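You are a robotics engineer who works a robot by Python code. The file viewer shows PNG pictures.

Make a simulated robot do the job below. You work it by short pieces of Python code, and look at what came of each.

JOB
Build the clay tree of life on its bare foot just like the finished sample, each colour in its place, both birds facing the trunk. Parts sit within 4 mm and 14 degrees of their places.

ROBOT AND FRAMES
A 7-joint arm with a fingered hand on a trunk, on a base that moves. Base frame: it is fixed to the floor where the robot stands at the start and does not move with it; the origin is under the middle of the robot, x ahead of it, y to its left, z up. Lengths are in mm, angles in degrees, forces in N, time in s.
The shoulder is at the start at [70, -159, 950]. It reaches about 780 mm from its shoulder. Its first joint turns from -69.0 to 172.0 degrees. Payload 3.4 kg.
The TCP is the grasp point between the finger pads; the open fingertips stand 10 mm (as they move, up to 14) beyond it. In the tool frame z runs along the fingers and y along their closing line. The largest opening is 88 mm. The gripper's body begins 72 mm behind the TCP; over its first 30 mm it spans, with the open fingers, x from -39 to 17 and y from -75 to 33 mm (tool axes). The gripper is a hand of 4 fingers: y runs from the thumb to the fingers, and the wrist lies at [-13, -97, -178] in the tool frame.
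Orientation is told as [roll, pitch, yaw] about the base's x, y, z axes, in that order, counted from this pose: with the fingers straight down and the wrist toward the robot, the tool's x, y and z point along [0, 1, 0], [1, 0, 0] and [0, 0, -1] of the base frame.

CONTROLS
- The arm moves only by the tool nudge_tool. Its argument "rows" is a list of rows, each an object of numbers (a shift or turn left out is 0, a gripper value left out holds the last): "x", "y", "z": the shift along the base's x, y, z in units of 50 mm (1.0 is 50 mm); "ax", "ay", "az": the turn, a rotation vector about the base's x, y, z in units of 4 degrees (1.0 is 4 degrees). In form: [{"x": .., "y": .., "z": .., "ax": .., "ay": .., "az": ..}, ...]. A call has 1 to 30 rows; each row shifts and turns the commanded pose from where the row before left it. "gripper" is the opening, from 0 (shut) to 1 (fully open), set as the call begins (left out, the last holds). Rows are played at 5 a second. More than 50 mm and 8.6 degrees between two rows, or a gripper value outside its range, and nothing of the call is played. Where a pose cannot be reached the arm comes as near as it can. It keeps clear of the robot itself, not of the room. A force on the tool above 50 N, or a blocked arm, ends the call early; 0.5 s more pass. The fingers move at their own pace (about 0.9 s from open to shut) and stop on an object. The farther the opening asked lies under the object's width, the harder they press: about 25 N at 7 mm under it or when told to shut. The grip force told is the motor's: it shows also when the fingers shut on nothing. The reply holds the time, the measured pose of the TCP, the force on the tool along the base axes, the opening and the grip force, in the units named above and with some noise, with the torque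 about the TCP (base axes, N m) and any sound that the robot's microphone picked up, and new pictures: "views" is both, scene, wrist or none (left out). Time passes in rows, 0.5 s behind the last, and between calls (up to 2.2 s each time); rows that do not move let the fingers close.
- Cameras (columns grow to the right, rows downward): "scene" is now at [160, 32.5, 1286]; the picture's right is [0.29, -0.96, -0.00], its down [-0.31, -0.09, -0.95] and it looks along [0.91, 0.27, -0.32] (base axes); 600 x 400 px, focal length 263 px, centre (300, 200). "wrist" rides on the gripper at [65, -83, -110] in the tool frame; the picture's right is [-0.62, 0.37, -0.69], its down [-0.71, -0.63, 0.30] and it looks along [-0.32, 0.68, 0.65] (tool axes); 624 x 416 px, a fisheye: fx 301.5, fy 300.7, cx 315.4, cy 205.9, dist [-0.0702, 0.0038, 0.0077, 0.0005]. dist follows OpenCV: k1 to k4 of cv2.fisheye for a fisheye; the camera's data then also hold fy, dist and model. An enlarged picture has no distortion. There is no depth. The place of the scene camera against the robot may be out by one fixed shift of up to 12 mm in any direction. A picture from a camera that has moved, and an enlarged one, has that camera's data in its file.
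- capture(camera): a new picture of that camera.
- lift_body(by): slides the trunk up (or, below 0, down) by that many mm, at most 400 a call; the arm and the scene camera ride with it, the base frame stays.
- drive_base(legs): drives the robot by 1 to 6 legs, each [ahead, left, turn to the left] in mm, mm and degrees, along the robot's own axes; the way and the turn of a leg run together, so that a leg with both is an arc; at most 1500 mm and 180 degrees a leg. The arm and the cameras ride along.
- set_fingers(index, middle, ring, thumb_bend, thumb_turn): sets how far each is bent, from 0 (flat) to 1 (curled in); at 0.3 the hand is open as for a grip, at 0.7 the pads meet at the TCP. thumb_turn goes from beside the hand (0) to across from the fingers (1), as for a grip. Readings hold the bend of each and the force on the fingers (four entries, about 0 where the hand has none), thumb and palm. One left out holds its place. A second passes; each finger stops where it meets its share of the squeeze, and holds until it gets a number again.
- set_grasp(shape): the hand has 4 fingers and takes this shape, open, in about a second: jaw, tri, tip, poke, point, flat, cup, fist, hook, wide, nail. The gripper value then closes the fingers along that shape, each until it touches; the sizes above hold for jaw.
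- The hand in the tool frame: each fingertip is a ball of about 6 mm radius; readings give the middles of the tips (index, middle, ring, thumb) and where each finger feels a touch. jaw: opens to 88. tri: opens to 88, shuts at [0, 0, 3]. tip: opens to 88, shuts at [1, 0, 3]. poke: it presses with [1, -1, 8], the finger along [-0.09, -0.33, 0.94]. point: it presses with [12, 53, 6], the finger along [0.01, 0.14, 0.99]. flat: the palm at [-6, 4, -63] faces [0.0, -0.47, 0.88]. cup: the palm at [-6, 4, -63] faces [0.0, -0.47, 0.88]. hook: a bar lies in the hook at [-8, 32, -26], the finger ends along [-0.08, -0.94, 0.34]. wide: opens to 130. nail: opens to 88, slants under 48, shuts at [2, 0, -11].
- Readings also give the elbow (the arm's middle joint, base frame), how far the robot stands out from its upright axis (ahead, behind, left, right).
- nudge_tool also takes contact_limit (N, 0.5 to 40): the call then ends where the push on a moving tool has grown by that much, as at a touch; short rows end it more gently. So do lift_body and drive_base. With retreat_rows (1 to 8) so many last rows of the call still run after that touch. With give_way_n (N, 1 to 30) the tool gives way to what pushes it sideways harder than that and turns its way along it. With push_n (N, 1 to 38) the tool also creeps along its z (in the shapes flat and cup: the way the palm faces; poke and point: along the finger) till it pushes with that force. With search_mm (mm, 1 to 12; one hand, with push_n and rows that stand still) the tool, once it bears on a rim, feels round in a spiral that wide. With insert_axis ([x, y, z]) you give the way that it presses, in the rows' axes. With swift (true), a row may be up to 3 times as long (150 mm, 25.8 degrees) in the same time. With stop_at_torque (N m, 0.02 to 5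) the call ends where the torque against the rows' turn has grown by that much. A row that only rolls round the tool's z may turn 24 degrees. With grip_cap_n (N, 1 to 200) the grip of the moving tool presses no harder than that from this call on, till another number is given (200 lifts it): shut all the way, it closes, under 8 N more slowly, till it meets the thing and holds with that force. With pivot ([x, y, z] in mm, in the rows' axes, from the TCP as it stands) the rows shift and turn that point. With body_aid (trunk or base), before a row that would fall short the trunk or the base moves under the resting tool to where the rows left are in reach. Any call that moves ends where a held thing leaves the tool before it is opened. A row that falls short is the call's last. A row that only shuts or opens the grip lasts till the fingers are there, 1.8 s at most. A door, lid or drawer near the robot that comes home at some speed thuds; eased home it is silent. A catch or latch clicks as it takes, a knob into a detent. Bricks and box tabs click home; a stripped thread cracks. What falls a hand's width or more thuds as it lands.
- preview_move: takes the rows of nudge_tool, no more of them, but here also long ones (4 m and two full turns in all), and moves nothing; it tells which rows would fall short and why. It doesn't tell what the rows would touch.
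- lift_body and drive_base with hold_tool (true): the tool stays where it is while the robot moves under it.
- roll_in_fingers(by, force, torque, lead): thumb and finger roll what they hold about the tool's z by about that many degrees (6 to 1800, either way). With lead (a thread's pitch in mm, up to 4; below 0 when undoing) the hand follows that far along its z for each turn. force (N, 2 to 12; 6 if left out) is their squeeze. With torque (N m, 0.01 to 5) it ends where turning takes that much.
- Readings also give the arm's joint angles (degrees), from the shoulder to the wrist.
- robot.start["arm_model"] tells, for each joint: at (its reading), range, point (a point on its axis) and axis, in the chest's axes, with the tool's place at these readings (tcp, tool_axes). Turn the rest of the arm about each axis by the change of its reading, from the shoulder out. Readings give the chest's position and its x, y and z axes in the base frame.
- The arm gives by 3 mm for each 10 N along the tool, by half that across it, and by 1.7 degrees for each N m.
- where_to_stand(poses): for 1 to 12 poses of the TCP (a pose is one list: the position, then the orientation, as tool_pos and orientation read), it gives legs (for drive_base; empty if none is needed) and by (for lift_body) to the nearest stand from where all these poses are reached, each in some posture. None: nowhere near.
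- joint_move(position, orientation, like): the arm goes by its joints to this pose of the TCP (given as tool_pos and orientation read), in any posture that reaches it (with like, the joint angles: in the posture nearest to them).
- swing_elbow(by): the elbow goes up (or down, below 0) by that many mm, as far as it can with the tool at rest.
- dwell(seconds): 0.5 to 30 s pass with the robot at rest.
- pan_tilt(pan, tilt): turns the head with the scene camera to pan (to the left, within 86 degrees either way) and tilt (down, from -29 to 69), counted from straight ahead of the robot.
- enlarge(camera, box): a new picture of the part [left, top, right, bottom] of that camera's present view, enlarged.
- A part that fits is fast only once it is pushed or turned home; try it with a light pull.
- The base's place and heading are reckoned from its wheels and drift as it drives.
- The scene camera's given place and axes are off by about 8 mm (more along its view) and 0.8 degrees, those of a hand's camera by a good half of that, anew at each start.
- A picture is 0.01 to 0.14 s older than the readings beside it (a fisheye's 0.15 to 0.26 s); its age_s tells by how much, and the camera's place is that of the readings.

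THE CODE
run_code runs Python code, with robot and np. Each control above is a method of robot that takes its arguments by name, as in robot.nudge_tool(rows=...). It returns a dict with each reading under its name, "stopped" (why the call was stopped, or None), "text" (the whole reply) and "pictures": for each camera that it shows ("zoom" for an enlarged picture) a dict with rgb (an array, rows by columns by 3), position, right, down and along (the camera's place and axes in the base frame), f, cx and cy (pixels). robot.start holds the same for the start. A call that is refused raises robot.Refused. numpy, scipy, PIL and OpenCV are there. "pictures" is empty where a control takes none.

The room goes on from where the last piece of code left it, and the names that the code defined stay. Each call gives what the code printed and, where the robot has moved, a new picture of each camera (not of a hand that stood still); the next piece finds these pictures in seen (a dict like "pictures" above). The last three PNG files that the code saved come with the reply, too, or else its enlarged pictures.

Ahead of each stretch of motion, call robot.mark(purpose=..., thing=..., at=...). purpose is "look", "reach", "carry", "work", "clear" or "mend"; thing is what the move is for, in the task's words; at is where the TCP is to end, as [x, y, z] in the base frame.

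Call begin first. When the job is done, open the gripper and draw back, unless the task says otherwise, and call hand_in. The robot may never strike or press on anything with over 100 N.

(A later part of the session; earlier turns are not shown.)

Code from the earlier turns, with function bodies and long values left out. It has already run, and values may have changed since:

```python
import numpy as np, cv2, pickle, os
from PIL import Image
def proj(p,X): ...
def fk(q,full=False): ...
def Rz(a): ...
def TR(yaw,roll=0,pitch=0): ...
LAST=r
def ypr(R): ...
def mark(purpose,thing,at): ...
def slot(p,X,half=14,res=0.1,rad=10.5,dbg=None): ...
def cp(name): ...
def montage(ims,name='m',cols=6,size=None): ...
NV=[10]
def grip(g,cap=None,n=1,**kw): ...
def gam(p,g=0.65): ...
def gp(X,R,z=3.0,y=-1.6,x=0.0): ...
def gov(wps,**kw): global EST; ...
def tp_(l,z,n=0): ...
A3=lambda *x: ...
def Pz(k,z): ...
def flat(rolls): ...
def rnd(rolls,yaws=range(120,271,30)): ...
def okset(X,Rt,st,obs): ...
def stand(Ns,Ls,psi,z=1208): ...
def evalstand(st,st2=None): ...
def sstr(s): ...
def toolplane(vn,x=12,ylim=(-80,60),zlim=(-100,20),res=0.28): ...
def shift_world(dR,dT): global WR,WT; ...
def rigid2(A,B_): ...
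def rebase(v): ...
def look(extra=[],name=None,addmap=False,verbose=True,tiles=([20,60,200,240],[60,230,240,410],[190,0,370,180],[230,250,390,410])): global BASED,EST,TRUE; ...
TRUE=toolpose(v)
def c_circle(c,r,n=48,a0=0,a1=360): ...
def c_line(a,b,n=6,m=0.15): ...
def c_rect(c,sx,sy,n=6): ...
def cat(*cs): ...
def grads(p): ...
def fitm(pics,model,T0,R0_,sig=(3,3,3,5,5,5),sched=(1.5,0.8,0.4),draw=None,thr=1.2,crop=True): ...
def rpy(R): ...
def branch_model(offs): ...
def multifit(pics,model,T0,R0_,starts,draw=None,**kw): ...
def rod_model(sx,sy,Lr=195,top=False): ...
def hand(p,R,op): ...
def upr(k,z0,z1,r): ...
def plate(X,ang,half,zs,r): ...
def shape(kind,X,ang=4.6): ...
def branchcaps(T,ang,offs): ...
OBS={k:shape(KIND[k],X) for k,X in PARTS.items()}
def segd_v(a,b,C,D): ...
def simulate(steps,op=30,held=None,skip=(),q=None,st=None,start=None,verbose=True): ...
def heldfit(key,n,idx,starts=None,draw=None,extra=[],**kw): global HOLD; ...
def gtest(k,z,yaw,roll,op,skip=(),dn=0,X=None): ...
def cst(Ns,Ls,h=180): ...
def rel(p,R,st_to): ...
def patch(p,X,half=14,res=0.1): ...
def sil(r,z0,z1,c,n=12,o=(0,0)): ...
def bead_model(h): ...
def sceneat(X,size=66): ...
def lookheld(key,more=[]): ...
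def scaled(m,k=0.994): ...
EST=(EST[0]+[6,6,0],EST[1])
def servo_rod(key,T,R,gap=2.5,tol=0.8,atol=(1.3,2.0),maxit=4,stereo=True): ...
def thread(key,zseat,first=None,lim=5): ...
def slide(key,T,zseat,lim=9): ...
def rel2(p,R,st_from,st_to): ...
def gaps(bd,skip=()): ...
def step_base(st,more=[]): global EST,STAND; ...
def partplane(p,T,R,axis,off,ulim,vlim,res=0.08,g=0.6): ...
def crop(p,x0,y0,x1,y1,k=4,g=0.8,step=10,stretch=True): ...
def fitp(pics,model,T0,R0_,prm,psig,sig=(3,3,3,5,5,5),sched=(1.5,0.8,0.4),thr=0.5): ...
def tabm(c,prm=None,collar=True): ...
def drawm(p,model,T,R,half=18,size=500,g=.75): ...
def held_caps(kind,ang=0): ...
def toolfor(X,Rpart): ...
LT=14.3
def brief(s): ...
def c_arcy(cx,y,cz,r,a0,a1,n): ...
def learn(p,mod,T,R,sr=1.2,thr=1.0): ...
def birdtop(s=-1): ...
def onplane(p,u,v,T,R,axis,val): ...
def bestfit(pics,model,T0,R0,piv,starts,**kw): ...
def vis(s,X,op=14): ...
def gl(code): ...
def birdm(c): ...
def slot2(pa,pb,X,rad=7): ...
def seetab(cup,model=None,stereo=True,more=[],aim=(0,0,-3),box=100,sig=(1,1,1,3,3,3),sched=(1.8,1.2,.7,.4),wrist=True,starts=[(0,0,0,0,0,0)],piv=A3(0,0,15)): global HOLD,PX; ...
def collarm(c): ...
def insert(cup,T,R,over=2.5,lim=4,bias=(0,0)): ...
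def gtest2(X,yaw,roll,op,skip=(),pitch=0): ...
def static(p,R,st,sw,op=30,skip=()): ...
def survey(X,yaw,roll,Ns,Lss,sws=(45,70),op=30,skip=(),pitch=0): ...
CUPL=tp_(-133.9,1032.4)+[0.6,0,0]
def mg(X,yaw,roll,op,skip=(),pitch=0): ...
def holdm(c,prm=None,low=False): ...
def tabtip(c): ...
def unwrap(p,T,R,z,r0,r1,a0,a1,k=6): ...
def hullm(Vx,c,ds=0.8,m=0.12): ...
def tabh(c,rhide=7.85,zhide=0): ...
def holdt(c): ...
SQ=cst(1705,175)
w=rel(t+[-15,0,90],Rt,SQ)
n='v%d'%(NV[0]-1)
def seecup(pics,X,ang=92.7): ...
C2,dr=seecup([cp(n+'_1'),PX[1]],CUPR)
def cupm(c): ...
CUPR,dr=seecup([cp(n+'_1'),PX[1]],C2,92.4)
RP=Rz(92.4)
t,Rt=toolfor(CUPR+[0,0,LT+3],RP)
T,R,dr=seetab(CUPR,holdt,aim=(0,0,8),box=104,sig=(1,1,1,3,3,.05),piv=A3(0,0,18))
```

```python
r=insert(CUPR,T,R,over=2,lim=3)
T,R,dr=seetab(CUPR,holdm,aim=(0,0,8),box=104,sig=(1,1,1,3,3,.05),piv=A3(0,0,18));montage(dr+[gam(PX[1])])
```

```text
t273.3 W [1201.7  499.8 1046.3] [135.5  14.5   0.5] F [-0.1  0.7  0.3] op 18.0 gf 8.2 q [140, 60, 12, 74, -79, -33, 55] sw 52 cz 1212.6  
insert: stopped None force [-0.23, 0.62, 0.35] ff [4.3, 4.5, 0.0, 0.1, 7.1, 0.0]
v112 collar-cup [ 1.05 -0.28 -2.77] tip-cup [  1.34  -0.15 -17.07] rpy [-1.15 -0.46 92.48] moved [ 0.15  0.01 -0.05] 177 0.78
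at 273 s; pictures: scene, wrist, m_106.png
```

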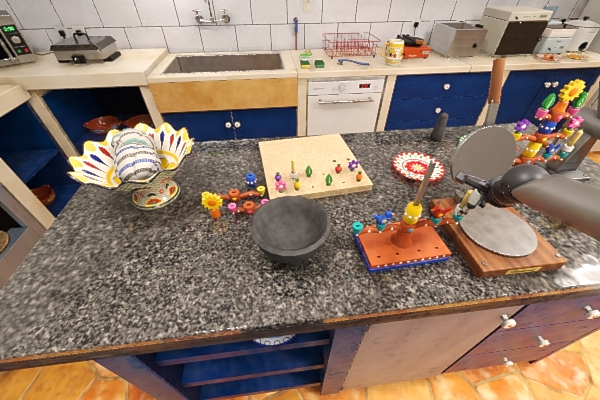

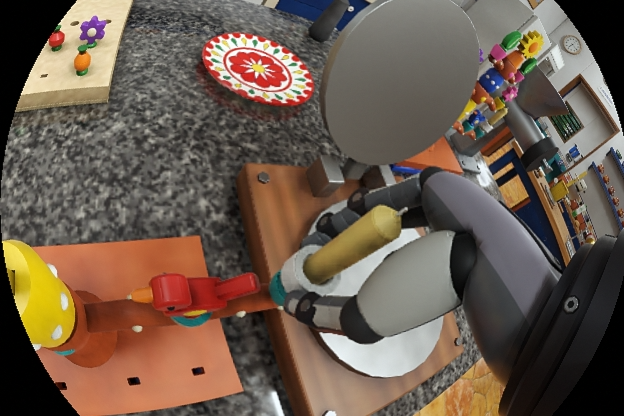

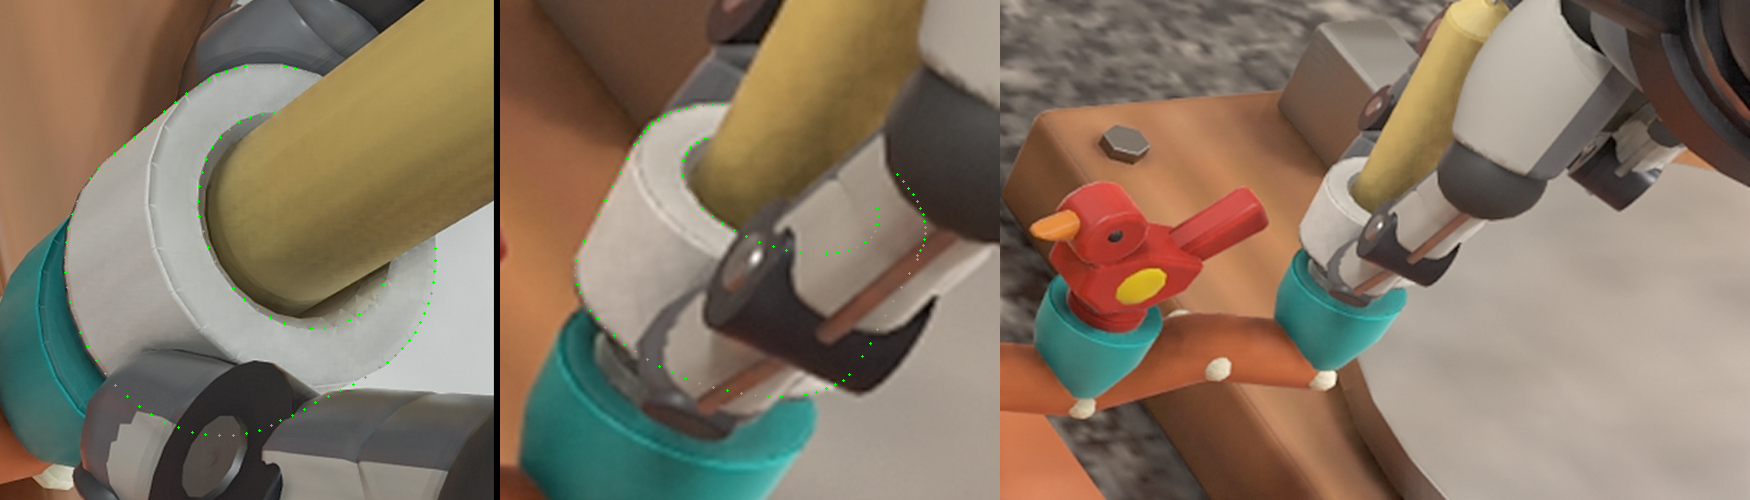

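```python
OBS['holder1']=shape('holder',CUPR-[0,0,2])
Rk=TR(186,18);tk=gp(Pz('holder2',967.7),Rk,y=-1.8);Rp=TR(186-2.2,18);tpl=gp(CUPL+[0,0,18],Rp)
for Ls in (130,170):
  SP=cst(1532,Ls);w=rel(tk+[0,0,170],Rk,SP)
  W1=[(EST[0]+[0,0,88],EST[1]),(EST[0]+[-110,-30,125],TR(140,16)),(A3(1075,300,1170),TR(160,17)),w]
  s=simulate(W1+[('base',SP),(tk+[0,0,95],Rk),(tk,Rk)],op=36,skip=('holder2',),verbose=False);print(Ls,w[0].round(),brief(s))
  for Nq,Lq in [(1690,Ls),(1720,Ls),(1690,60)]:
    SQ=cst(Nq,Lq)
    s2=simulate([(tk+[0,0,100],Rk),(rel2(tpl+[-20,0,60],Rp,SP,SQ)[0]*[1,1,0]+[0,0,1125],Rp),('base',SQ),(tpl+[0,0,40],Rp),(tpl,Rp)],op=30,q=s['q'],st=s['st'],start=s['start'],skip=('holder2','floor'),verbose=False);print('   ',Nq,Lq,brief(s2),vis(s2,CUPL+[0,0,3],20))
```

```text
130 [1064.  154. 1141.] mm (19, 2) D 574 head 346 arm [(20, 'rod', 'cam')] [(7, 'holder1', 'thumb1'), (9, 'floor', 'middle1')] sw -123 q [76, -2, 58, -19, -25, -58, -23]
    1690 130 mm (12, 6) D 553 head 346 arm [(38, 'rod', 'flange')] [(5, 'bluebird', 'ring2'), (13, 'teal', 'middle1')] sw -122 q [71, -9, 61, -74, -23, -99, -44] [(2, 'thumb1'), (5, 'fore')]
    1720 130 mm (17, 2) D 553 head 346 arm [(39, 'rod', 'flange')] [(5, 'bluebird', 'ring2'), (13, 'teal', 'middle1')] sw -122 q [73, -6, 61, -66, -23, -94, -41] [(2, 'thumb1'), (9, 'fore')]
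    1690 60 mm (12, 6) D 553 head 346 arm [(20, 'rod', 'flange')] [(5, 'bluebird', 'ring2'), (13, 'teal', 'middle1')] sw -122 q [74, 4, 64, -64, -21, -99, -48] [(4, 'thumb1'), (7, 'fore')]
170 [1064.  114. 1141.] mm (14, 2) D 574 head 346 arm [(20, 'rod', 'cam')] [(7, 'holder1', 'thumb1'), (9, 'floor', 'middle1')] sw -124 q [76, -7, 56, -21, -26, -57, -20]
    1690 170 mm (8, 2) D 551 head 346 arm [(38, 'rod', 'flange')] [(5, 'bluebird', 'ring2'), (13, 'teal', 'middle1')] sw -122 q [70, -15, 59, -78, -24, -98, -41] [(1, 'thumb1'), (5, 'fore')]
    1720 170 mm (10, 2) D 551 head 346 arm [(39, 'rod', 'flange')] [(5, 'bluebird', 'ring2'), (13, 'teal', 'middle1')] sw -122 q [72, -13, 59, -70, -24, -93, -38] [(1, 'thumb1'), (8, 'fore')]
    1690 60 mm (12, 6) D 551 head 346 arm [(9, 'rod', 'flange')] [(5, 'bluebird', 'ring2'), (13, 'teal', 'middle1')] sw -122 q [74, 4, 63, -64, -21, -99, -48] [(4, 'thumb1'), (7, 'fore')]
at 273 s; pictures: none, as the robot has not moved
```

```python
for yaw,roll in [(141,16),(165,16),(172,17)]:
  Rk=TR(yaw,roll);tk=gp(Pz('holder2',968),Rk,y=-1.8);Rp=TR(yaw-2.2,roll);tpl=gp(CUPL+[0,0,18.3],Rp)
  for Ls in (130,):
    SP=cst(1532,Ls);w=rel(tk+[0,0,170],Rk,SP)
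    W1=[(EST[0]+[0,0,88],EST[1]),(EST[0]+[-120,-5,125],TR(140,16)),(A3(1060,300,1175),TR((140+yaw)/2,17)),w]
    s=simulate(W1+[('base',SP),(tk+[0,0,95],Rk),(tk,Rk)],op=36,skip=('holder2',),verbose=False);print(yaw,roll,Ls,w[0].round(),brief(s))
    for Nq,Lq in [(1690,Ls),(1720,Ls)]:
      SQ=cst(Nq,Lq)
      s2=simulate([(tk+[0,0,100],Rk),(rel2(tpl+[-20,0,60],Rp,SP,SQ)[0]*[1,1,0]+[0,0,1125],Rp),('base',SQ),(tpl+[0,0,40],Rp),(tpl,Rp)],op=30,q=s['q'],st=s['st'],start=s['start'],skip=('holder2','floor'),verbose=False);print('   ',Nq,Lq,brief(s2),vis(s2,CUPL+[0,0,3],20))
```

```text
141 16 130 [1065.  155. 1141.] mm (-4349, 2) D 573 head 184 arm [(20, 'rod', 'cam')] [(7, 'holder1', 'thumb1'), (8, 'leaf2', 'ring3')] sw 24 q [1358, 4496, -3936, -1116, 119, 1045, 1519]
    1690 130 mm (-4349, 2) D 526 head 307 arm [] [(5, 'bluebird', 'ring3'), (14, 'leaf2', 'ring3')] sw 21 q [1397, 4476, -3955, -1168, 104, 1058, 1533] [(-5, 'thumb1'), (-3, 'thumb2')]
    1720 130 mm (-4349, 2) D 526 head 318 arm [] [(5, 'bluebird', 'ring3'), (14, 'leaf2', 'ring3')] sw 24 q [1392, 4475, -3950, -1160, 108, 1055, 1527] [(-4, 'thumb1'), (-2, 'thumb2')]
165 16 130 [1064.  154. 1141.] mm (-12301, 3) D 575 head 183 arm [(20, 'rod', 'cam')] [(7, 'holder1', 'thumb1'), (8, 'leaf2', 'ring3')] sw -8 q [-5110, 5942, -12427, -9304, 1835, 6823, -12248]
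    1690 130 mm (-12286, 3) D 530 head 260 arm [] [(5, 'bluebird', 'ring2'), (14, 'leaf2', 'ring3')] sw 16 q [-5070, 5916, -12428, -9254, 1828, 6837, -12269] [(-3, 'thumb1'), (4, 'thumb2')]
    1720 130 mm (-12286, 3) D 530 head 267 arm [] [(5, 'bluebird', 'ring2'), (14, 'leaf2', 'ring3')] sw 13 q [-5076, 5919, -12427, -9262, 1829, 6833, -12268] [(-4, 'thumb1'), (4, 'thumb2')]
172 17 130 [1064.  154. 1141.] mm (-6619, 3) D 574 head 124 arm [(18, 'molc', 'upper')] [(7, 'holder1', 'thumb1'), (9, 'leaf2', 'ring2')] sw 176 q [-294, 5044, -5402, 330, 6496, -6178, 2169]
    1690 130 mm (-6340, 5) D 535 head 346 arm [(21, 'molc', 'upper')] [(5, 'bluebird', 'ring2'), (14, 'teal', 'middle1')] sw 175 q [-314, 5059, -5389, 279, 6504, -6213, 2165] [(-1, 'thumb1'), (7, 'thumb2')]
    1720 130 mm (-6339, 5) D 535 head 346 arm [(21, 'molc', 'upper')] [(5, 'bluebird', 'ring2'), (14, 'teal', 'middle1')] sw 175 q [-309, 5059, -5391, 287, 6503, -6209, 2165] [(-2, 'thumb1'), (7, 'thumb2')]
at 273 s; pictures: none, as the robot has not moved
```

```python
def Dof(p,R,Ns,Ls):
    st=list(cst(Ns,Ls))+[LAST['chest position'][2]+4];_,_,P,A=fk(np.array(LAST['joint angles']),True);p_,R_=fk(np.array(LAST['joint angles']))[:2]
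    wl=R_.T@(P[5]-p_);sh=Rz(st[2])@P[1]+A3(st[0],st[1],st[3]);return round(np.linalg.norm(p+R@wl-sh))
print(LAST['chest position'])
for roll in(16,20,24):
    print(roll,[(y,[Dof(gp(Pz('holder2',968),TR(y,roll)),TR(y,roll),1532,Ls) for Ls in(70,130,190)]) for y in(130,141,155,170,186,200)])
print(Dof(A3(1060,300,1175),TR(150,17),1699,174),Dof(A3(1080,495,1175),TR(140,17),1699,174))
```

```text
[1735.4, 553.5, 1212.6]
16 [(130, [530, 533, 542]), (141, [527, 527, 534]), (155, [530, 527, 531]), (170, [541, 535, 536]), (186, [562, 553, 551]), (200, [585, 575, 571])]
20 [(130, [522, 524, 533]), (141, [521, 520, 526]), (155, [527, 523, 525]), (170, [542, 535, 534]), (186, [566, 556, 553]), (200, [592, 581, 576])]
24 [(130, [515, 516, 524]), (141, [516, 514, 519]), (155, [524, 519, 521]), (170, [543, 534, 532]), (186, [571, 560, 555]), (200, [600, 587, 581])]
554 603
at 273 s; pictures: none, as the robot has not moved
```

```python
for yaw,roll in [(176,17),(184,17)]:
  Rk=TR(yaw,roll);tk=gp(Pz('holder2',968),Rk,y=-1.8);Rp=TR(yaw-2.2,roll);tpl=gp(CUPL+[0,0,18.3],Rp)
  for Ls in (140,175):
    SP=cst(1532,Ls);w=rel(tk+[15,0,150],Rk,SP)
    W1=[(EST[0]+[0,0,88],EST[1]),(A3(1150,460,1195),TR(140,16)),(A3(1110,300,1195),TR((140+yaw)/2,17)),w]
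    s=simulate(W1+[('base',SP),(tk+[0,0,95],Rk),(tk,Rk)],op=36,skip=('holder2',),verbose=False);print(yaw,roll,Ls,w[0].round(),brief(s))
    for Nq,Lq in [(1690,Ls),(1720,Ls)]:
      SQ=cst(Nq,Lq)
      s2=simulate([(tk+[0,0,100],Rk),(rel2(tpl+[-20,0,60],Rp,SP,SQ)[0]*[1,1,0]+[0,0,1125],Rp),('base',SQ),(tpl+[0,0,40],Rp),(tpl,Rp)],op=30,q=s['q'],st=s['st'],start=s['start'],skip=('holder2','floor'),verbose=False);print('   ',Nq,Lq,brief(s2),vis(s2,CUPL+[0,0,3],20))
```

```text
176 17 140 [1079.  144. 1121.] mm (22, 1) D 541 head 346 arm [(20, 'rod', 'cam')] [(7, 'holder1', 'thumb1'), (10, 'floor', 'middle1')] sw 49 q [100, 22, 45, 51, -55, -26, 27]
    1690 140 mm (21, 1) D 539 head 346 arm [] [(6, 'bluebird', 'ring2'), (14, 'teal', 'middle1')] sw 56 q [145, 56, 19, 103, -79, -25, 45] [(0, 'thumb1'), (8, 'thumb2')]
    1720 140 mm (29, 1) D 539 head 346 arm [] [(6, 'bluebird', 'ring2'), (14, 'teal', 'middle1')] sw 55 q [137, 53, 25, 95, -72, -26, 39] [(-1, 'thumb1'), (8, 'thumb2')]
176 17 175 [1079.  109. 1121.] mm (22, 1) D 540 head 345 arm [(20, 'rod', 'cam')] [(7, 'holder1', 'thumb1'), (10, 'floor', 'middle1')] sw 46 q [100, 18, 43, 52, -57, -25, 34]
    1690 175 mm (20, 1) D 538 head 346 arm [] [(6, 'bluebird', 'ring2'), (14, 'teal', 'middle1')] sw 47 q [145, 47, 15, 106, -81, -20, 56] [(-1, 'thumb1'), (6, 'thumb2')]
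    1720 175 mm (28, 1) D 538 head 346 arm [] [(6, 'bluebird', 'ring2'), (14, 'teal', 'middle1')] sw 48 q [138, 46, 22, 98, -75, -22, 49] [(-2, 'thumb1'), (6, 'thumb2')]
184 17 140 [1079.  144. 1121.] mm (22, 1) D 550 head 346 arm [(20, 'rod', 'cam')] [(7, 'holder1', 'thumb1'), (10, 'floor', 'middle1')] sw 56 q [95, 23, 53, 45, -48, -31, 8]
    1690 140 mm (27, 1) D 549 head 346 arm [(42, 'rod', 'flange')] [(6, 'bluebird', 'ring2'), (14, 'teal', 'middle1')] sw 64 q [138, 62, 29, 99, -71, -31, 26] [(2, 'thumb1'), (11, 'thumb2')]
    1720 140 mm (35, 1) D 549 head 346 arm [(42, 'rod', 'flange')] [(6, 'bluebird', 'ring2'), (14, 'teal', 'middle1')] sw 62 q [130, 58, 35, 91, -65, -31, 21] [(1, 'thumb1'), (11, 'thumb2')]
184 17 175 [1079.  109. 1121.] mm (22, 1) D 549 head 346 arm [(20, 'rod', 'cam')] [(7, 'holder1', 'thumb1'), (10, 'floor', 'middle1')] sw 54 q [96, 19, 51, 46, -50, -29, 14]
    1690 175 mm (26, 1) D 547 head 346 arm [(42, 'rod', 'flange')] [(6, 'bluebird', 'ring2'), (14, 'teal', 'middle1')] sw 57 q [140, 55, 25, 103, -73, -26, 35] [(1, 'thumb1'), (9, 'cam')]
    1720 175 mm (34, 1) D 547 head 346 arm [(42, 'rod', 'flange')] [(6, 'bluebird', 'ring2'), (14, 'teal', 'middle1')] sw 57 q [132, 52, 31, 94, -67, -27, 29] [(0, 'thumb1'), (9, 'thumb2')]
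at 273 s; pictures: none, as the robot has not moved
```

```python
Rk=TR(184,17);tk=gp(Pz('holder2',967.7),Rk,y=-1.8);Rp=TR(181.8,17);tpl=gp(CUPL+[0,0,18],Rp)
SP=cst(1532,150);w=rel(tk+[15,0,150],Rk,SP)
W1=[(EST[0]+[0,0,88],EST[1]),(A3(1150,465,1200),TR(140,16)),(A3(1110,300,1195),TR(162,17)),w]
mark('clear','candle holder',W1[0][0])
grip(38/88,200)
r=gov(W1[:1],step=18,hold=1)
n=look([(CUPR+[0,0,30],110)])
sp=sceneat(CUPR+[0,-30,25],70)
T,R,i_=fitm([cp(n+'_0'),sp],holdm,CUPR-[0,0,2.5],np.eye(3),sig=(2,2,2,3,3,.01),sched=(2.5,1.5,.8,.4));print(T-CUPR,rpy(R),i_)
montage([gam(cp(n+'_0')),gam(sp)])
```

```text
t274.9 W [1201.7  499.4 1046.1] [135.5  14.5   0.5] F [-0.2  0.3  0.3] op 38.2 gf 0.0 q [140, 60, 12, 74, -78, -33, 55] sw 52 cz 1212.6  
   tips [[6.1, 25.5, 4.2], [-7.0, 25.6, 2.7], [-21.0, -6.2, -47.3], [-0.1, -25.8, 1.4]] ff [0.0, 0.0, 0.0, 0.0, 0.0, 0.0] tq [0.01, 0.02, 0.05]
t276.8 W [1201.4  499.5 1133.1] [135.5  14.5   0.5] F [-0.3 -0.3 -1.3] op 38.2 gf 0.1 q [149, 58, 15, 71, -74, -45, 48] sw 59 cz 1212.1  
v114 n 4268 tool [1203.28  500.23 1134.82] [135.51  14.51   0.63] true-read [1.9 0.7 1.7]
[ 0.91 -0.9  -0.58] [-0.18 -0.25  0.  ] {'n': 208, 'inl': 0.99, 'd': array([ 0.91, -0.9 ,  1.92, -0.18, -0.25,  0.  ])}
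at 277 s; pictures: scene, wrist, m_107.png
```

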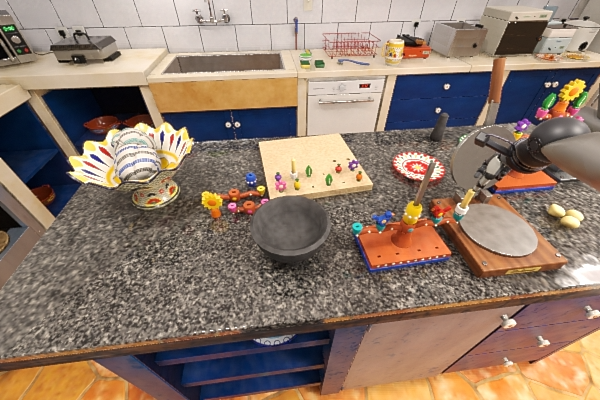

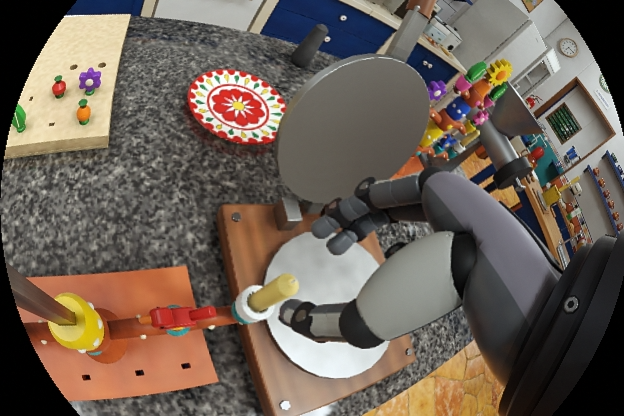

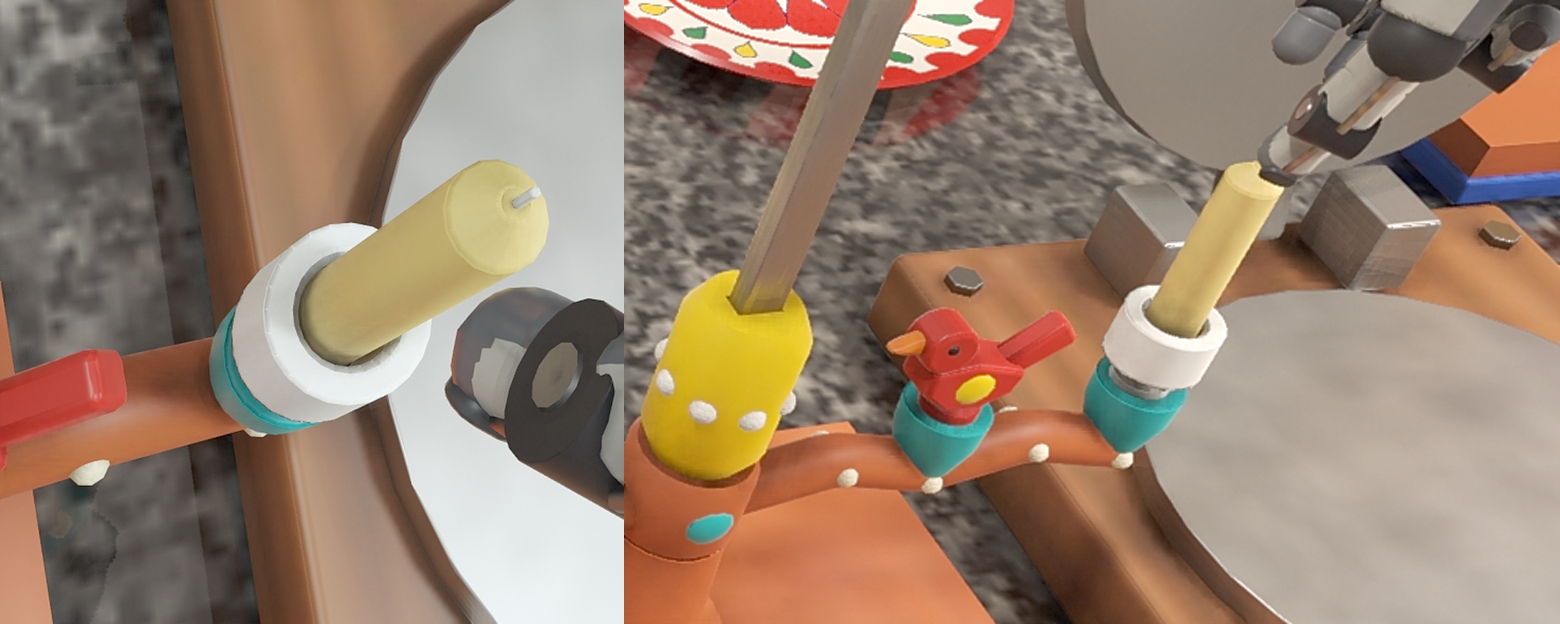

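```python
OBS['holder1']=shape('holder',T)
mark('reach','candle holder',tk)
r=gov(W1[1:],step=34,rstep=7,blend=35)
n=step_base(SP)
r=gov([(tk+[0,0,98],Rk),(tk+[0,0,32],Rk)],step=20,blend=12,hold=2)
Th=Pz('holder2',949.7)
n=look([(Th+[0,0,22],104)]);print(TRUE[0]-tk)
sp=sceneat(Th+[0,0,20],44);p=cp(n+'_0')
T,R,i_=fitm([p,sp],holdm,Th,np.eye(3),sig=(2,2,.01,.01,.01,.01),sched=(2.5,1.5,.8,.4));print(T-Th,i_)
montage([drawm(q,holdm,T,R) for q in(p,sp)])
```

```text
t280.4 W [1077.5  131.6 1118.7] [-176.4   17.2   -0. ] F [ 0.7 -1.3 -0.2] op 38.2 gf 0.1 q [116, 26, 49, 56, -48, -41, 18] sw 54 cz 1211.4  
t282.2 W [ 911.8  109.  1117.3] [-176.4   17.2    0.1] F [-0.3  0.2 -0.4] op 38.2 gf 0.0 q [116, 26, 49, 56, -48, -41, 18] sw 54 cz 1210.9  
base [1604.4   -9.3 -179.9] wanted [1601.9   -8.6  180. ] [747.0, 254.0, 256.0, 337.0]
rebased [-0.1  6.3] base [1610.    -7.7 -179.9]
v116 n 3868 tool [ 917.54  111.52 1123.46] [-176.39   17.13    0.06] true-read [-0.  -0.   6.2]
t284.5 W [901.9 108.9 997.6] [-175.8   17.2    0.1] F [-0.1 -0.2  0.3] op 38.2 gf 0.1 q [100, 22, 49, 47, -45, -32, 10] sw 53 cz 1211.0  
rebased [-0.1  3.5] base [1606.4   -7.7 -180. ]
v117 n 3509 tool [ 898.48  109.82 1002.3 ] [-175.81   17.2     0.22] true-read [0.  0.  4.7]
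[ 1.63 -0.81 31.73]
[-1.21  0.82  0.  ] {'n': 169, 'inl': 0.89, 'd': array([-1.21,  0.82,  0.  , -0.  , -0.  ,  0.  ])}
at 284 s; pictures: scene, wrist, m_108.png
```

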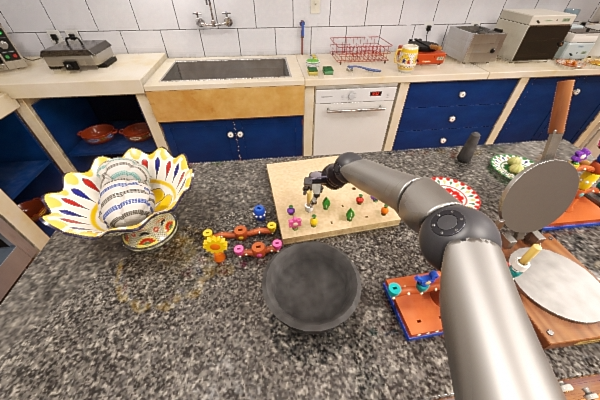

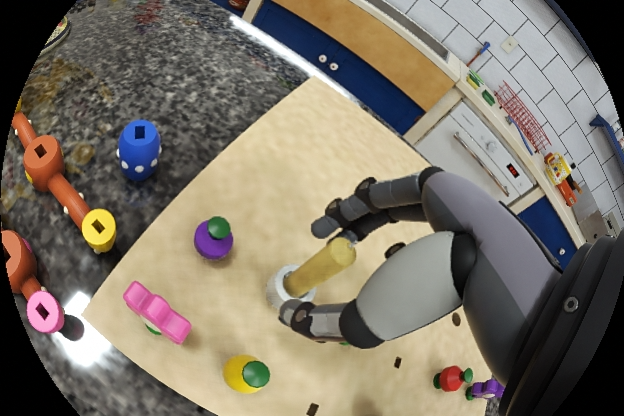

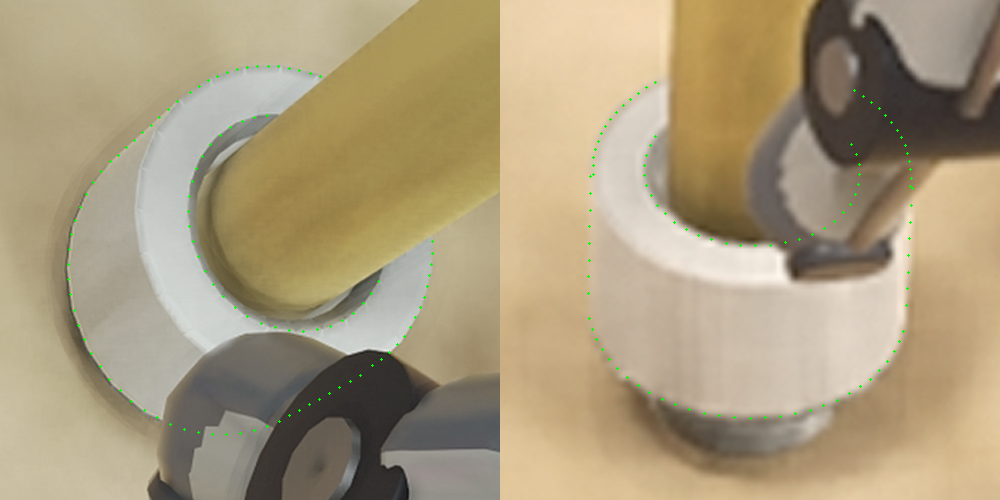

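```python
Th=T.copy();tk=gp(Th+[0,0,18.2],Rk,y=-2.6)
r=gov([(tk+[0,0,24],Rk),(tk,Rk)],step=9,blend=0,contact_limit=3,hold=2)
n=look([(Th+[0,0,18],104),(Th+[0,0,66],104)]);print(TRUE[0]-tk,r['stopped'],LAST['finger forces']);nb=n
p=cp(n+'_0');T,R,i_=fitm([p],holdm,Th,np.eye(3),sig=(1,1,.01,.01,.01,.01));print(T-Th,i_,TRUE[1].T@(T+[0,0,18]-TRUE[0]))
montage([drawm(p,holdm,T,R),gam(cp(n+'_1'))],cols=3)
```

```text
t287.1 W [894.  113.4 964.5] [-176.4   16.7   -0.3] F [-0.1  0.1 -0.1] op 38.2 gf 0.1 q [95, 20, 50, 43, -44, -30, 7] sw 53 cz 1211.0  
v119 n 1985 tool [893.4  112.04 971.06] [-176.34   16.67   -0.08] true-read [-0.6 -1.4  6.6]
[-1.44  0.64  0.28] None [0.0, 0.0, 0.0, 0.1, 0.0, 0.0]
[-0.14 -0.07  0.  ] {'n': 95, 'inl': 0.94, 'd': array([-0.14, -0.07,  0.  ,  0.  , -0.  , -0.  ])} [ 0.63 -3.86  3.68]
at 287 s; pictures: scene, wrist, m_109.png
```

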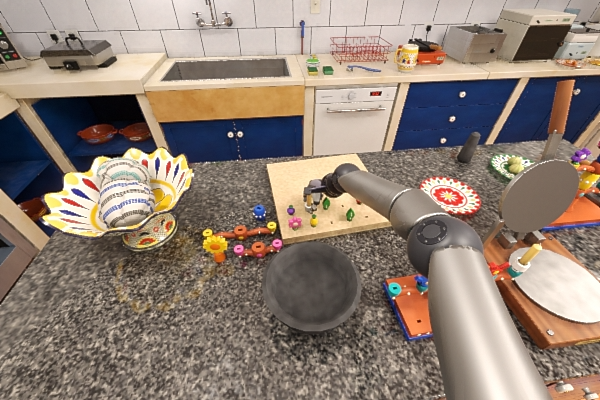

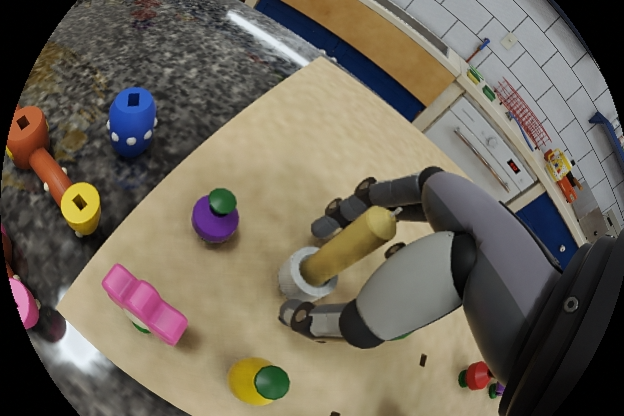

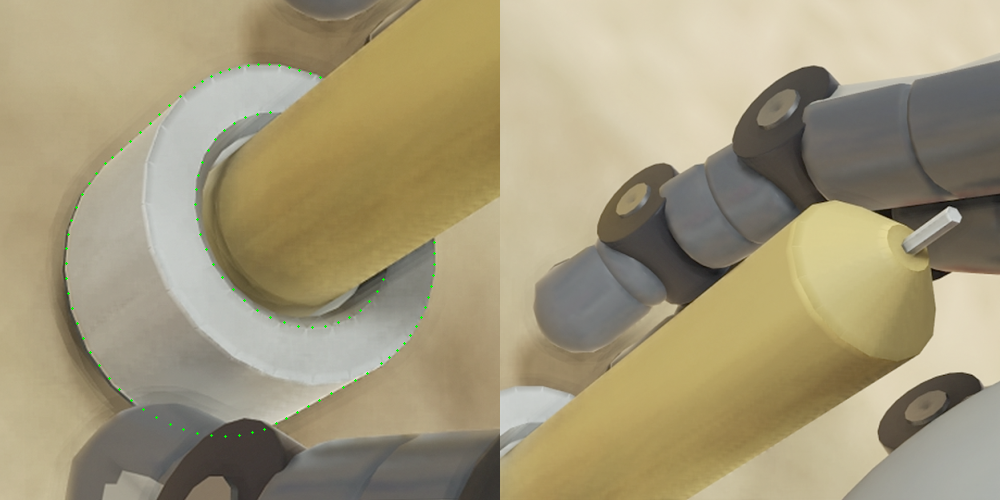

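```python
Th=T.copy();HOLD=(TRUE[1].T@(T-TRUE[0]),TRUE[1].T@Rz(94.6))
r=grip(0,12)
mark('carry','candle holder',tpl)
p0=EST[0].copy()
r=gov([(p0+[0,0,16],None),(p0+[0,0,62],None)],step=10,blend=0,hold=2)
T,R,dr=seetab(Th,holdt,aim=(0,0,12),box=104,sig=(1,1,1,3,3,.05),more=[(Th,70)],piv=A3(0,0,18),starts=[(dx,dy,0,a_,b_,0) for dx,dy in[(0,0),(0,1.2),(0,-1.2)] for a_,b_ in[(0,0),(3,0),(-3,0),(0,3),(0,-3)]]);print(LAST['finger forces'])
n='v%d'%(NV[0]-1);print(slot(cp(n+'_1'),Th));print(np.degrees(np.arctan2(*(R.T@(PX[0]['position']-T))[1::-1]))%360)
a=unwrap(cp(nb+'_0'),Th,Rz(94.6),25.3,11,14,170,370);b=unwrap(PX[0],T,R,25.3,11,14,170,370)
Image.fromarray(np.vstack([a,b])).resize((1500,350)).save('unw2.png');montage(dr)
```

```text
t288.6 W [893.8 114.  964.6] [-176.5   16.7   -0.3] F [-0.1  0.   0.4] op 17.1 gf 9.1 q [95, 20, 50, 43, -44, -30, 7] sw 53 cz 1211.0  
   tips [[7.2, 13.3, 3.8], [-7.0, 9.7, 4.4], [-21.4, -5.7, -46.0], [0.6, -22.7, 2.3]] ff [0.1, 1.9, 0.0, 0.0, 1.5, 0.1] tq [0.0, -0.01, -0.01]
t290.8 W [ 896.   113.6 1025.7] [-176.4   16.7   -0.2] F [ 0.   0.3 -0.5] op 17.0 gf 8.6 q [103, 23, 51, 47, -48, -35, 12] sw 55 cz 1210.5  
v120 collar-cup [ 2.67 -0.68 61.62] tip-cup [ 2.63 -0.71 47.32] rpy [ 0.15  0.08 94.62] moved [ 0.78 -1.57  1.26] 252 0.77
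[4.4, 3.3, 0.0, 0.0, 8.2, 0.1]
(array([898.18, 110.19, 949.71]), np.float64(94.98115475123541), array([9.46, 5.92]))
245.08319950195343
at 291 s; pictures: scene, wrist, unw2.png, m_110.png
```

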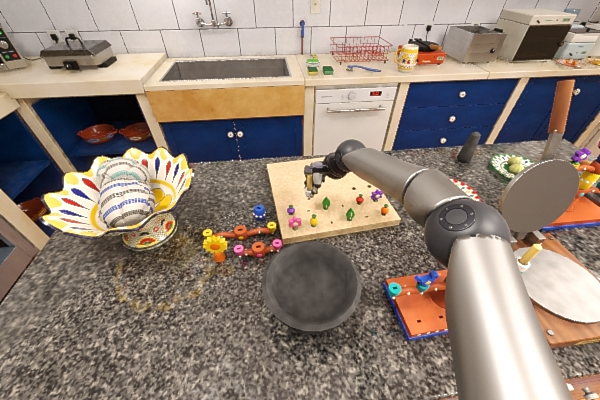

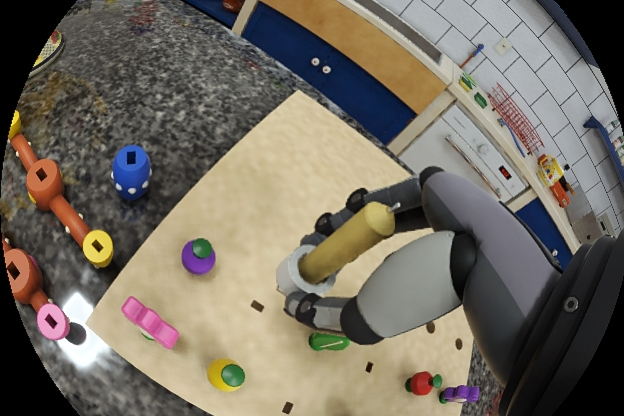

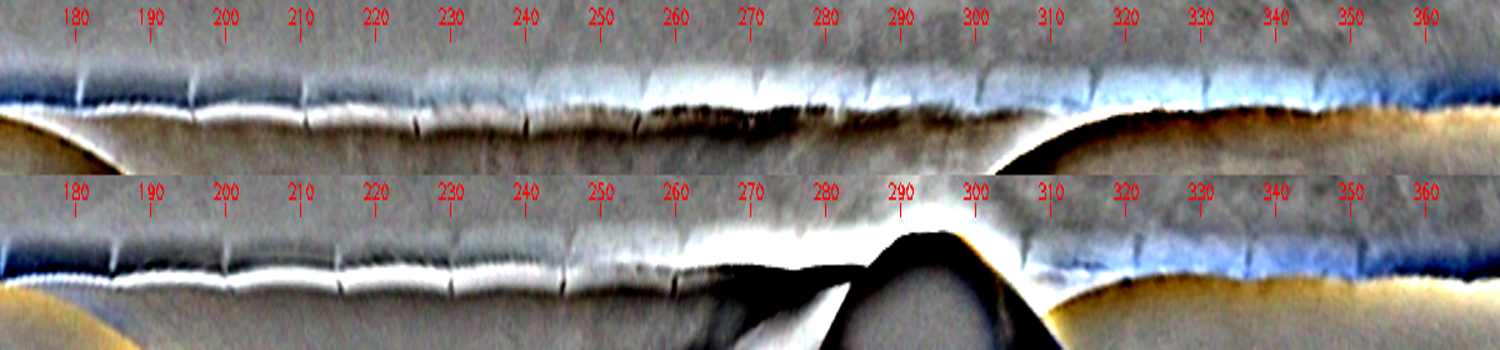

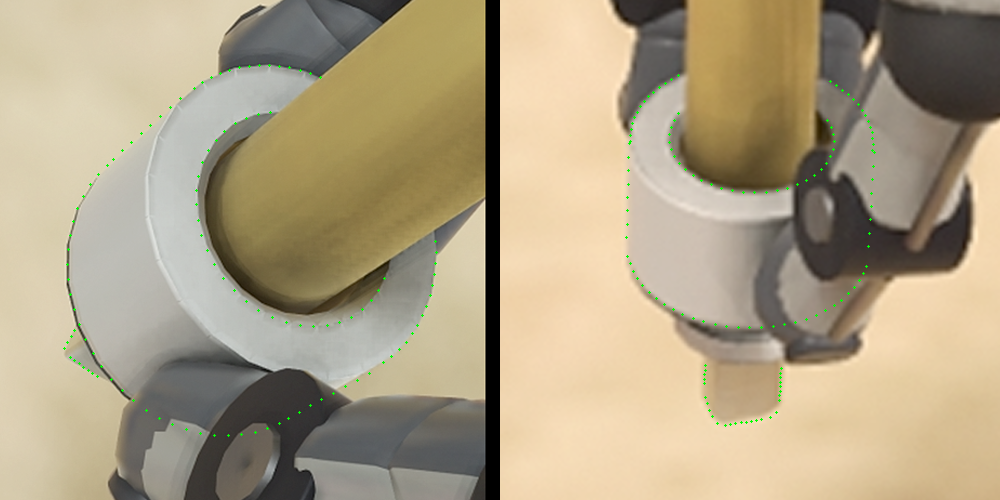

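```python
HOLD=(HOLD[0],HOLD[1]@Rz(5.7));OBS.pop('holder2',None)
RP=Rz(92.4);CUPL=tp_(-133.9,1033.2);t,Rt=toolfor(CUPL+[0,0,LT+22],RP);print(t,ypr(Rt));hc=held_caps('holder')
SQ=cst(1700,150);w=rel(t+[-15,-15,50],Rt,SQ)
s2=simulate([(EST[0]+[0,0,45],EST[1]),w,('base',SQ),(t,Rt)],op=20,held=hc,verbose=False);print(w[0].round(),brief(s2),vis(s2,CUPL+[0,0,22],20))
assert s2['mm'][0]>10 and s2['D']<560 and min(x[0] for x in s2['gaps'].values())>8
r=gov([(EST[0]+[0,0,45],EST[1]),w],step=26,blend=25)
n=step_base(SQ)
r=gov([(t,Rt)],step=16,hold=2)
T,R,dr=seetab(CUPL,holdt,aim=(0,0,8),box=104,sig=(1,1,1,3,3,.05),more=[(CUPL,80)],piv=A3(0,0,18),starts=[(0,0,0,0,0,0),(0,0,0,2,0,0),(0,0,0,-2,0,0),(0,0,0,0,2,0),(0,0,0,0,-2,0)]);print(LAST['finger forces'])
n='v%d'%(NV[0]-1);C2,d2=seecup([cp(n+'_1'),PX[1]],CUPL,92.4);montage(dr+d2,cols=2)
```

```text
[1209.63  233.95 1089.58] [175.71  16.59   0.05]
[1031.  220. 1140.] mm (25, 1) D 550 head 346 arm [] [(17, 'teal', 'held3')] sw 58 q [145, 55, 24, 99, -70, -31, 37] [(10, 'thumb1'), (19, 'thumb2')]
t293.2 W [1030.6  221.1 1135.8] [175.6  16.7  -0.2] F [ 0.9 -0.2 -0.5] op 15.1 gf 8.4 q [146, 50, 27, 94, -63, -36, 34] sw 57 cz 1211.6  
t295.3 W [1186.4  220.6 1135. ] [175.6  16.6  -0.2] F [-0.3 -0.9 -0.3] op 15.0 gf 8.2 q [146, 50, 27, 94, -63, -36, 34] sw 57 cz 1211.6  
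base [1764.6   -6.1 -179.8] wanted [1769.9   -8.6  180. ] [616.0, 252.0, 255.0, 442.0]
rebased [0.1 1.4] base [1764.5   -6.3 -179.7]
v122 n 4142 tool [1185.91  219.33 1139.56] [175.76  16.59  -0.07] true-read [0.  0.  4.6]
t297.3 W [1207.9  232.3 1085.9] [175.7  16.6  -0.2] F [ 0.1  0.1 -0.2] op 15.0 gf 8.6 q [148, 53, 19, 101, -69, -29, 37] sw 56 cz 1212.7  
rebased [0.1 1.1] base [1764.2   -4.7 -179.6]
v123 collar-cup [-2.63 -1.56 36.76] tip-cup [-2.63 -2.03 22.46] rpy [ 0.05  1.85 92.41] moved [-0.11 -0.67  0.09] 260 0.79
[4.8, 3.2, 0.0, 0.0, 7.9, 0.1]
cup [1212.43  229.99 1032.78] [-1.53 -0.37 -0.42] 92.13 123 0.92
at 297 s; pictures: scene, wrist, m_111.png
```

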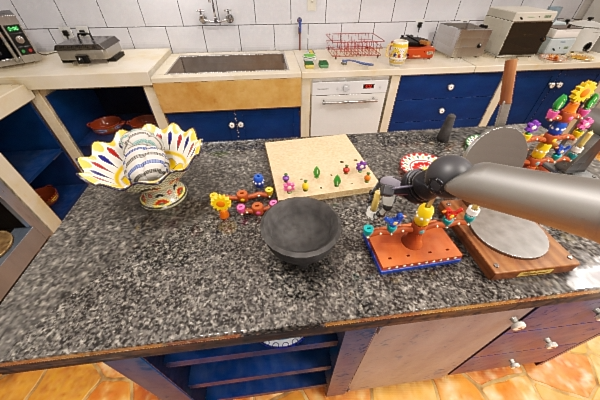

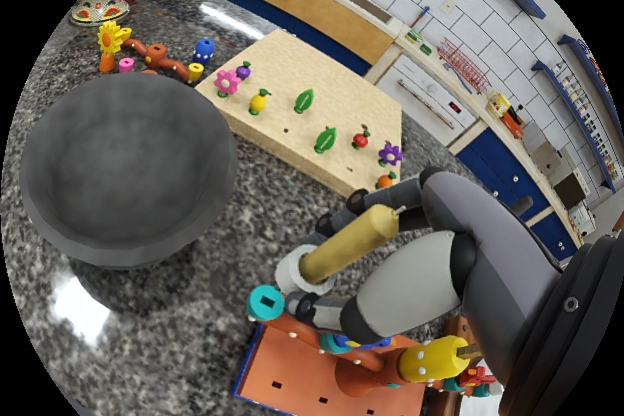

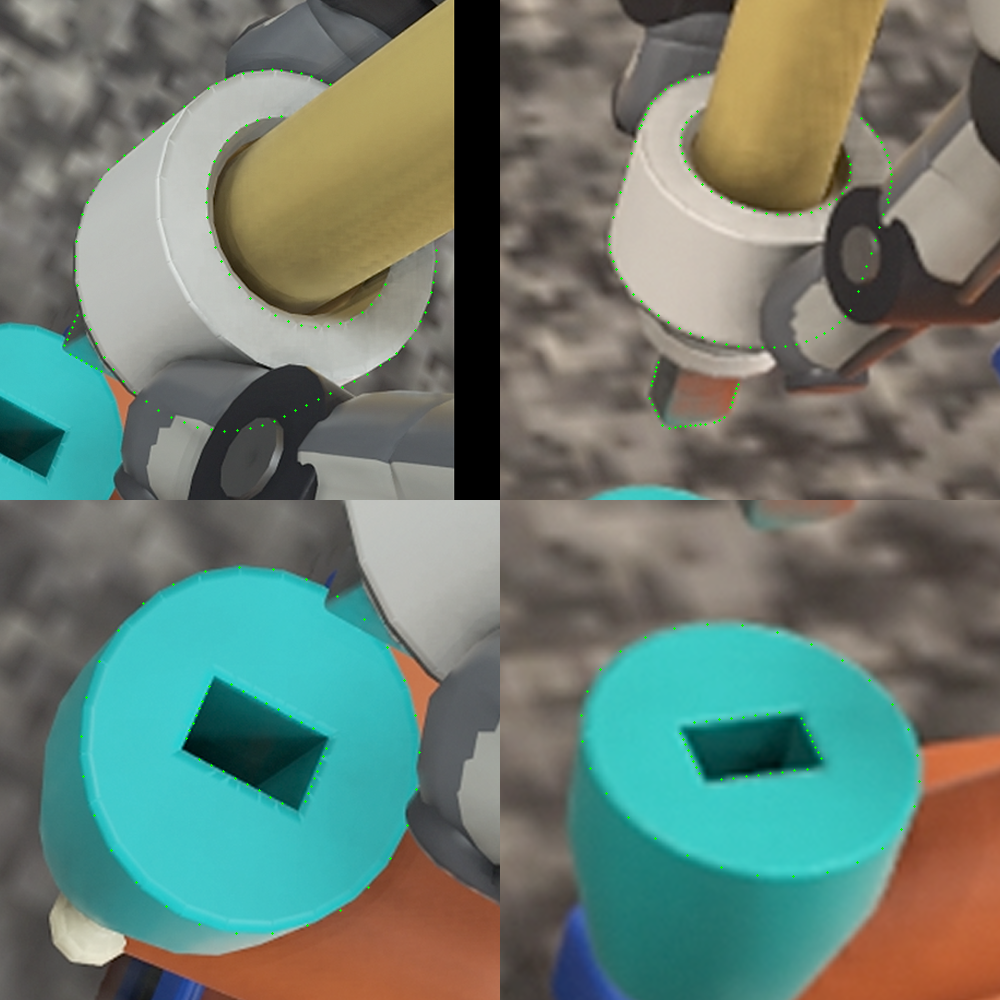

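```python
def tickphase(p,T,R,z=25.3,r0=11.9,r1=12.5,span=(-70,110)):
    c=R.T@(p['position']-T);az=np.degrees(np.arctan2(c[1],c[0]));aa=np.arange(az+span[0],az+span[1],.1);rr=np.linspace(r0,r1,7);Aa,Rr=np.meshgrid(np.radians(aa),rr)
    P=np.c_[(Rr*np.cos(Aa)).ravel(),(Rr*np.sin(Aa)).ravel(),np.full(Aa.size,z)]@R.T+T;uv=proj(p,P)-.5
    g=cv2.remap(p['rgb'].astype(np.float32).mean(2),uv[:,0].reshape(Aa.shape).astype(np.float32),uv[:,1].reshape(Aa.shape).astype(np.float32),cv2.INTER_CUBIC).mean(0)
    from scipy.ndimage import median_filter
    e=np.minimum(np.abs(g-median_filter(g,41)),4);ph=np.arange(-7.5,7.5,.25);sc=[e[np.abs((aa-x+7.5)%15-7.5)<.7].mean() for x in ph];return ph[np.argmax(sc)],round(max(sc)/np.median(sc),1)
print(tickphase(cp(nb+'_0'),Th,Rz(94.6)),tickphase(PX[0],T,R))
Image.fromarray(unwrap(PX[0],T,R,25.3,11,14,170,370)).resize((1500,175)).save('unw3.png')
CUPL=C2;t,Rt=toolfor(CUPL+[0,0,LT+3],Rz(92));print(ypr(Rt))
s2=simulate([(t,Rt),(t-[0,0,19],Rt)],op=34,verbose=False);print(brief(s2))
```

```text
(np.float64(0.75), np.float32(6.0)) (np.float64(0.5), np.float32(4.7))
[175.36  14.76  -0.22]
mm (23, 1) D 408 head 346 arm [] [(4, 'bluebird', 'ring2'), (11, 'teal', 'thumb1')] sw 49 q [144, 50, 16, 102, -75, -22, 44]
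at 297 s; pictures: unw3.png
```

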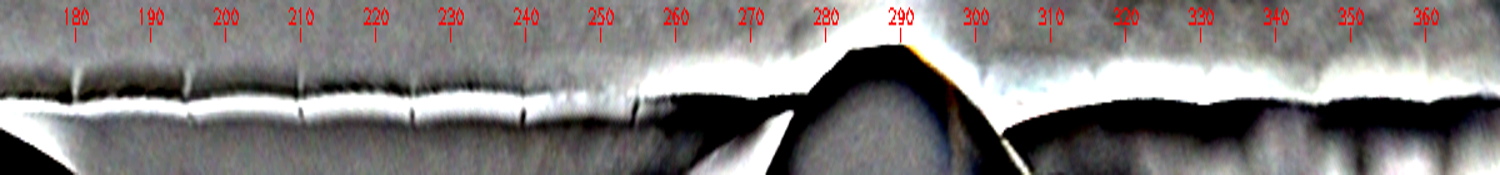

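```python
r=gov([(t,Rt)],step=9,rstep=2,hold=2)
T,R,dr=seetab(CUPL,holdt,aim=(0,0,8),box=104,sig=(1,1,1,3,3,.05),piv=A3(0,0,18));print(tickphase(PX[0],T,R));montage(dr+[gam(PX[1])])
```

```text
t298.6 W [1208.4  234.3 1065.1] [175.5  15.    0. ] F [-0.4  0.1 -0.2] op 15.8 gf 8.5 q [146, 52, 17, 102, -73, -26, 41] sw 53 cz 1212.9  
v125 collar-cup [-0.45  1.09 16.65] tip-cup [-0.52  1.17  2.35] rpy [ 0.26 -0.35 91.99] moved [-0.    0.73 -0.36] 242 0.82
(np.float64(-1.0), np.float32(3.6))
at 299 s; pictures: scene, wrist, m_112.png
```

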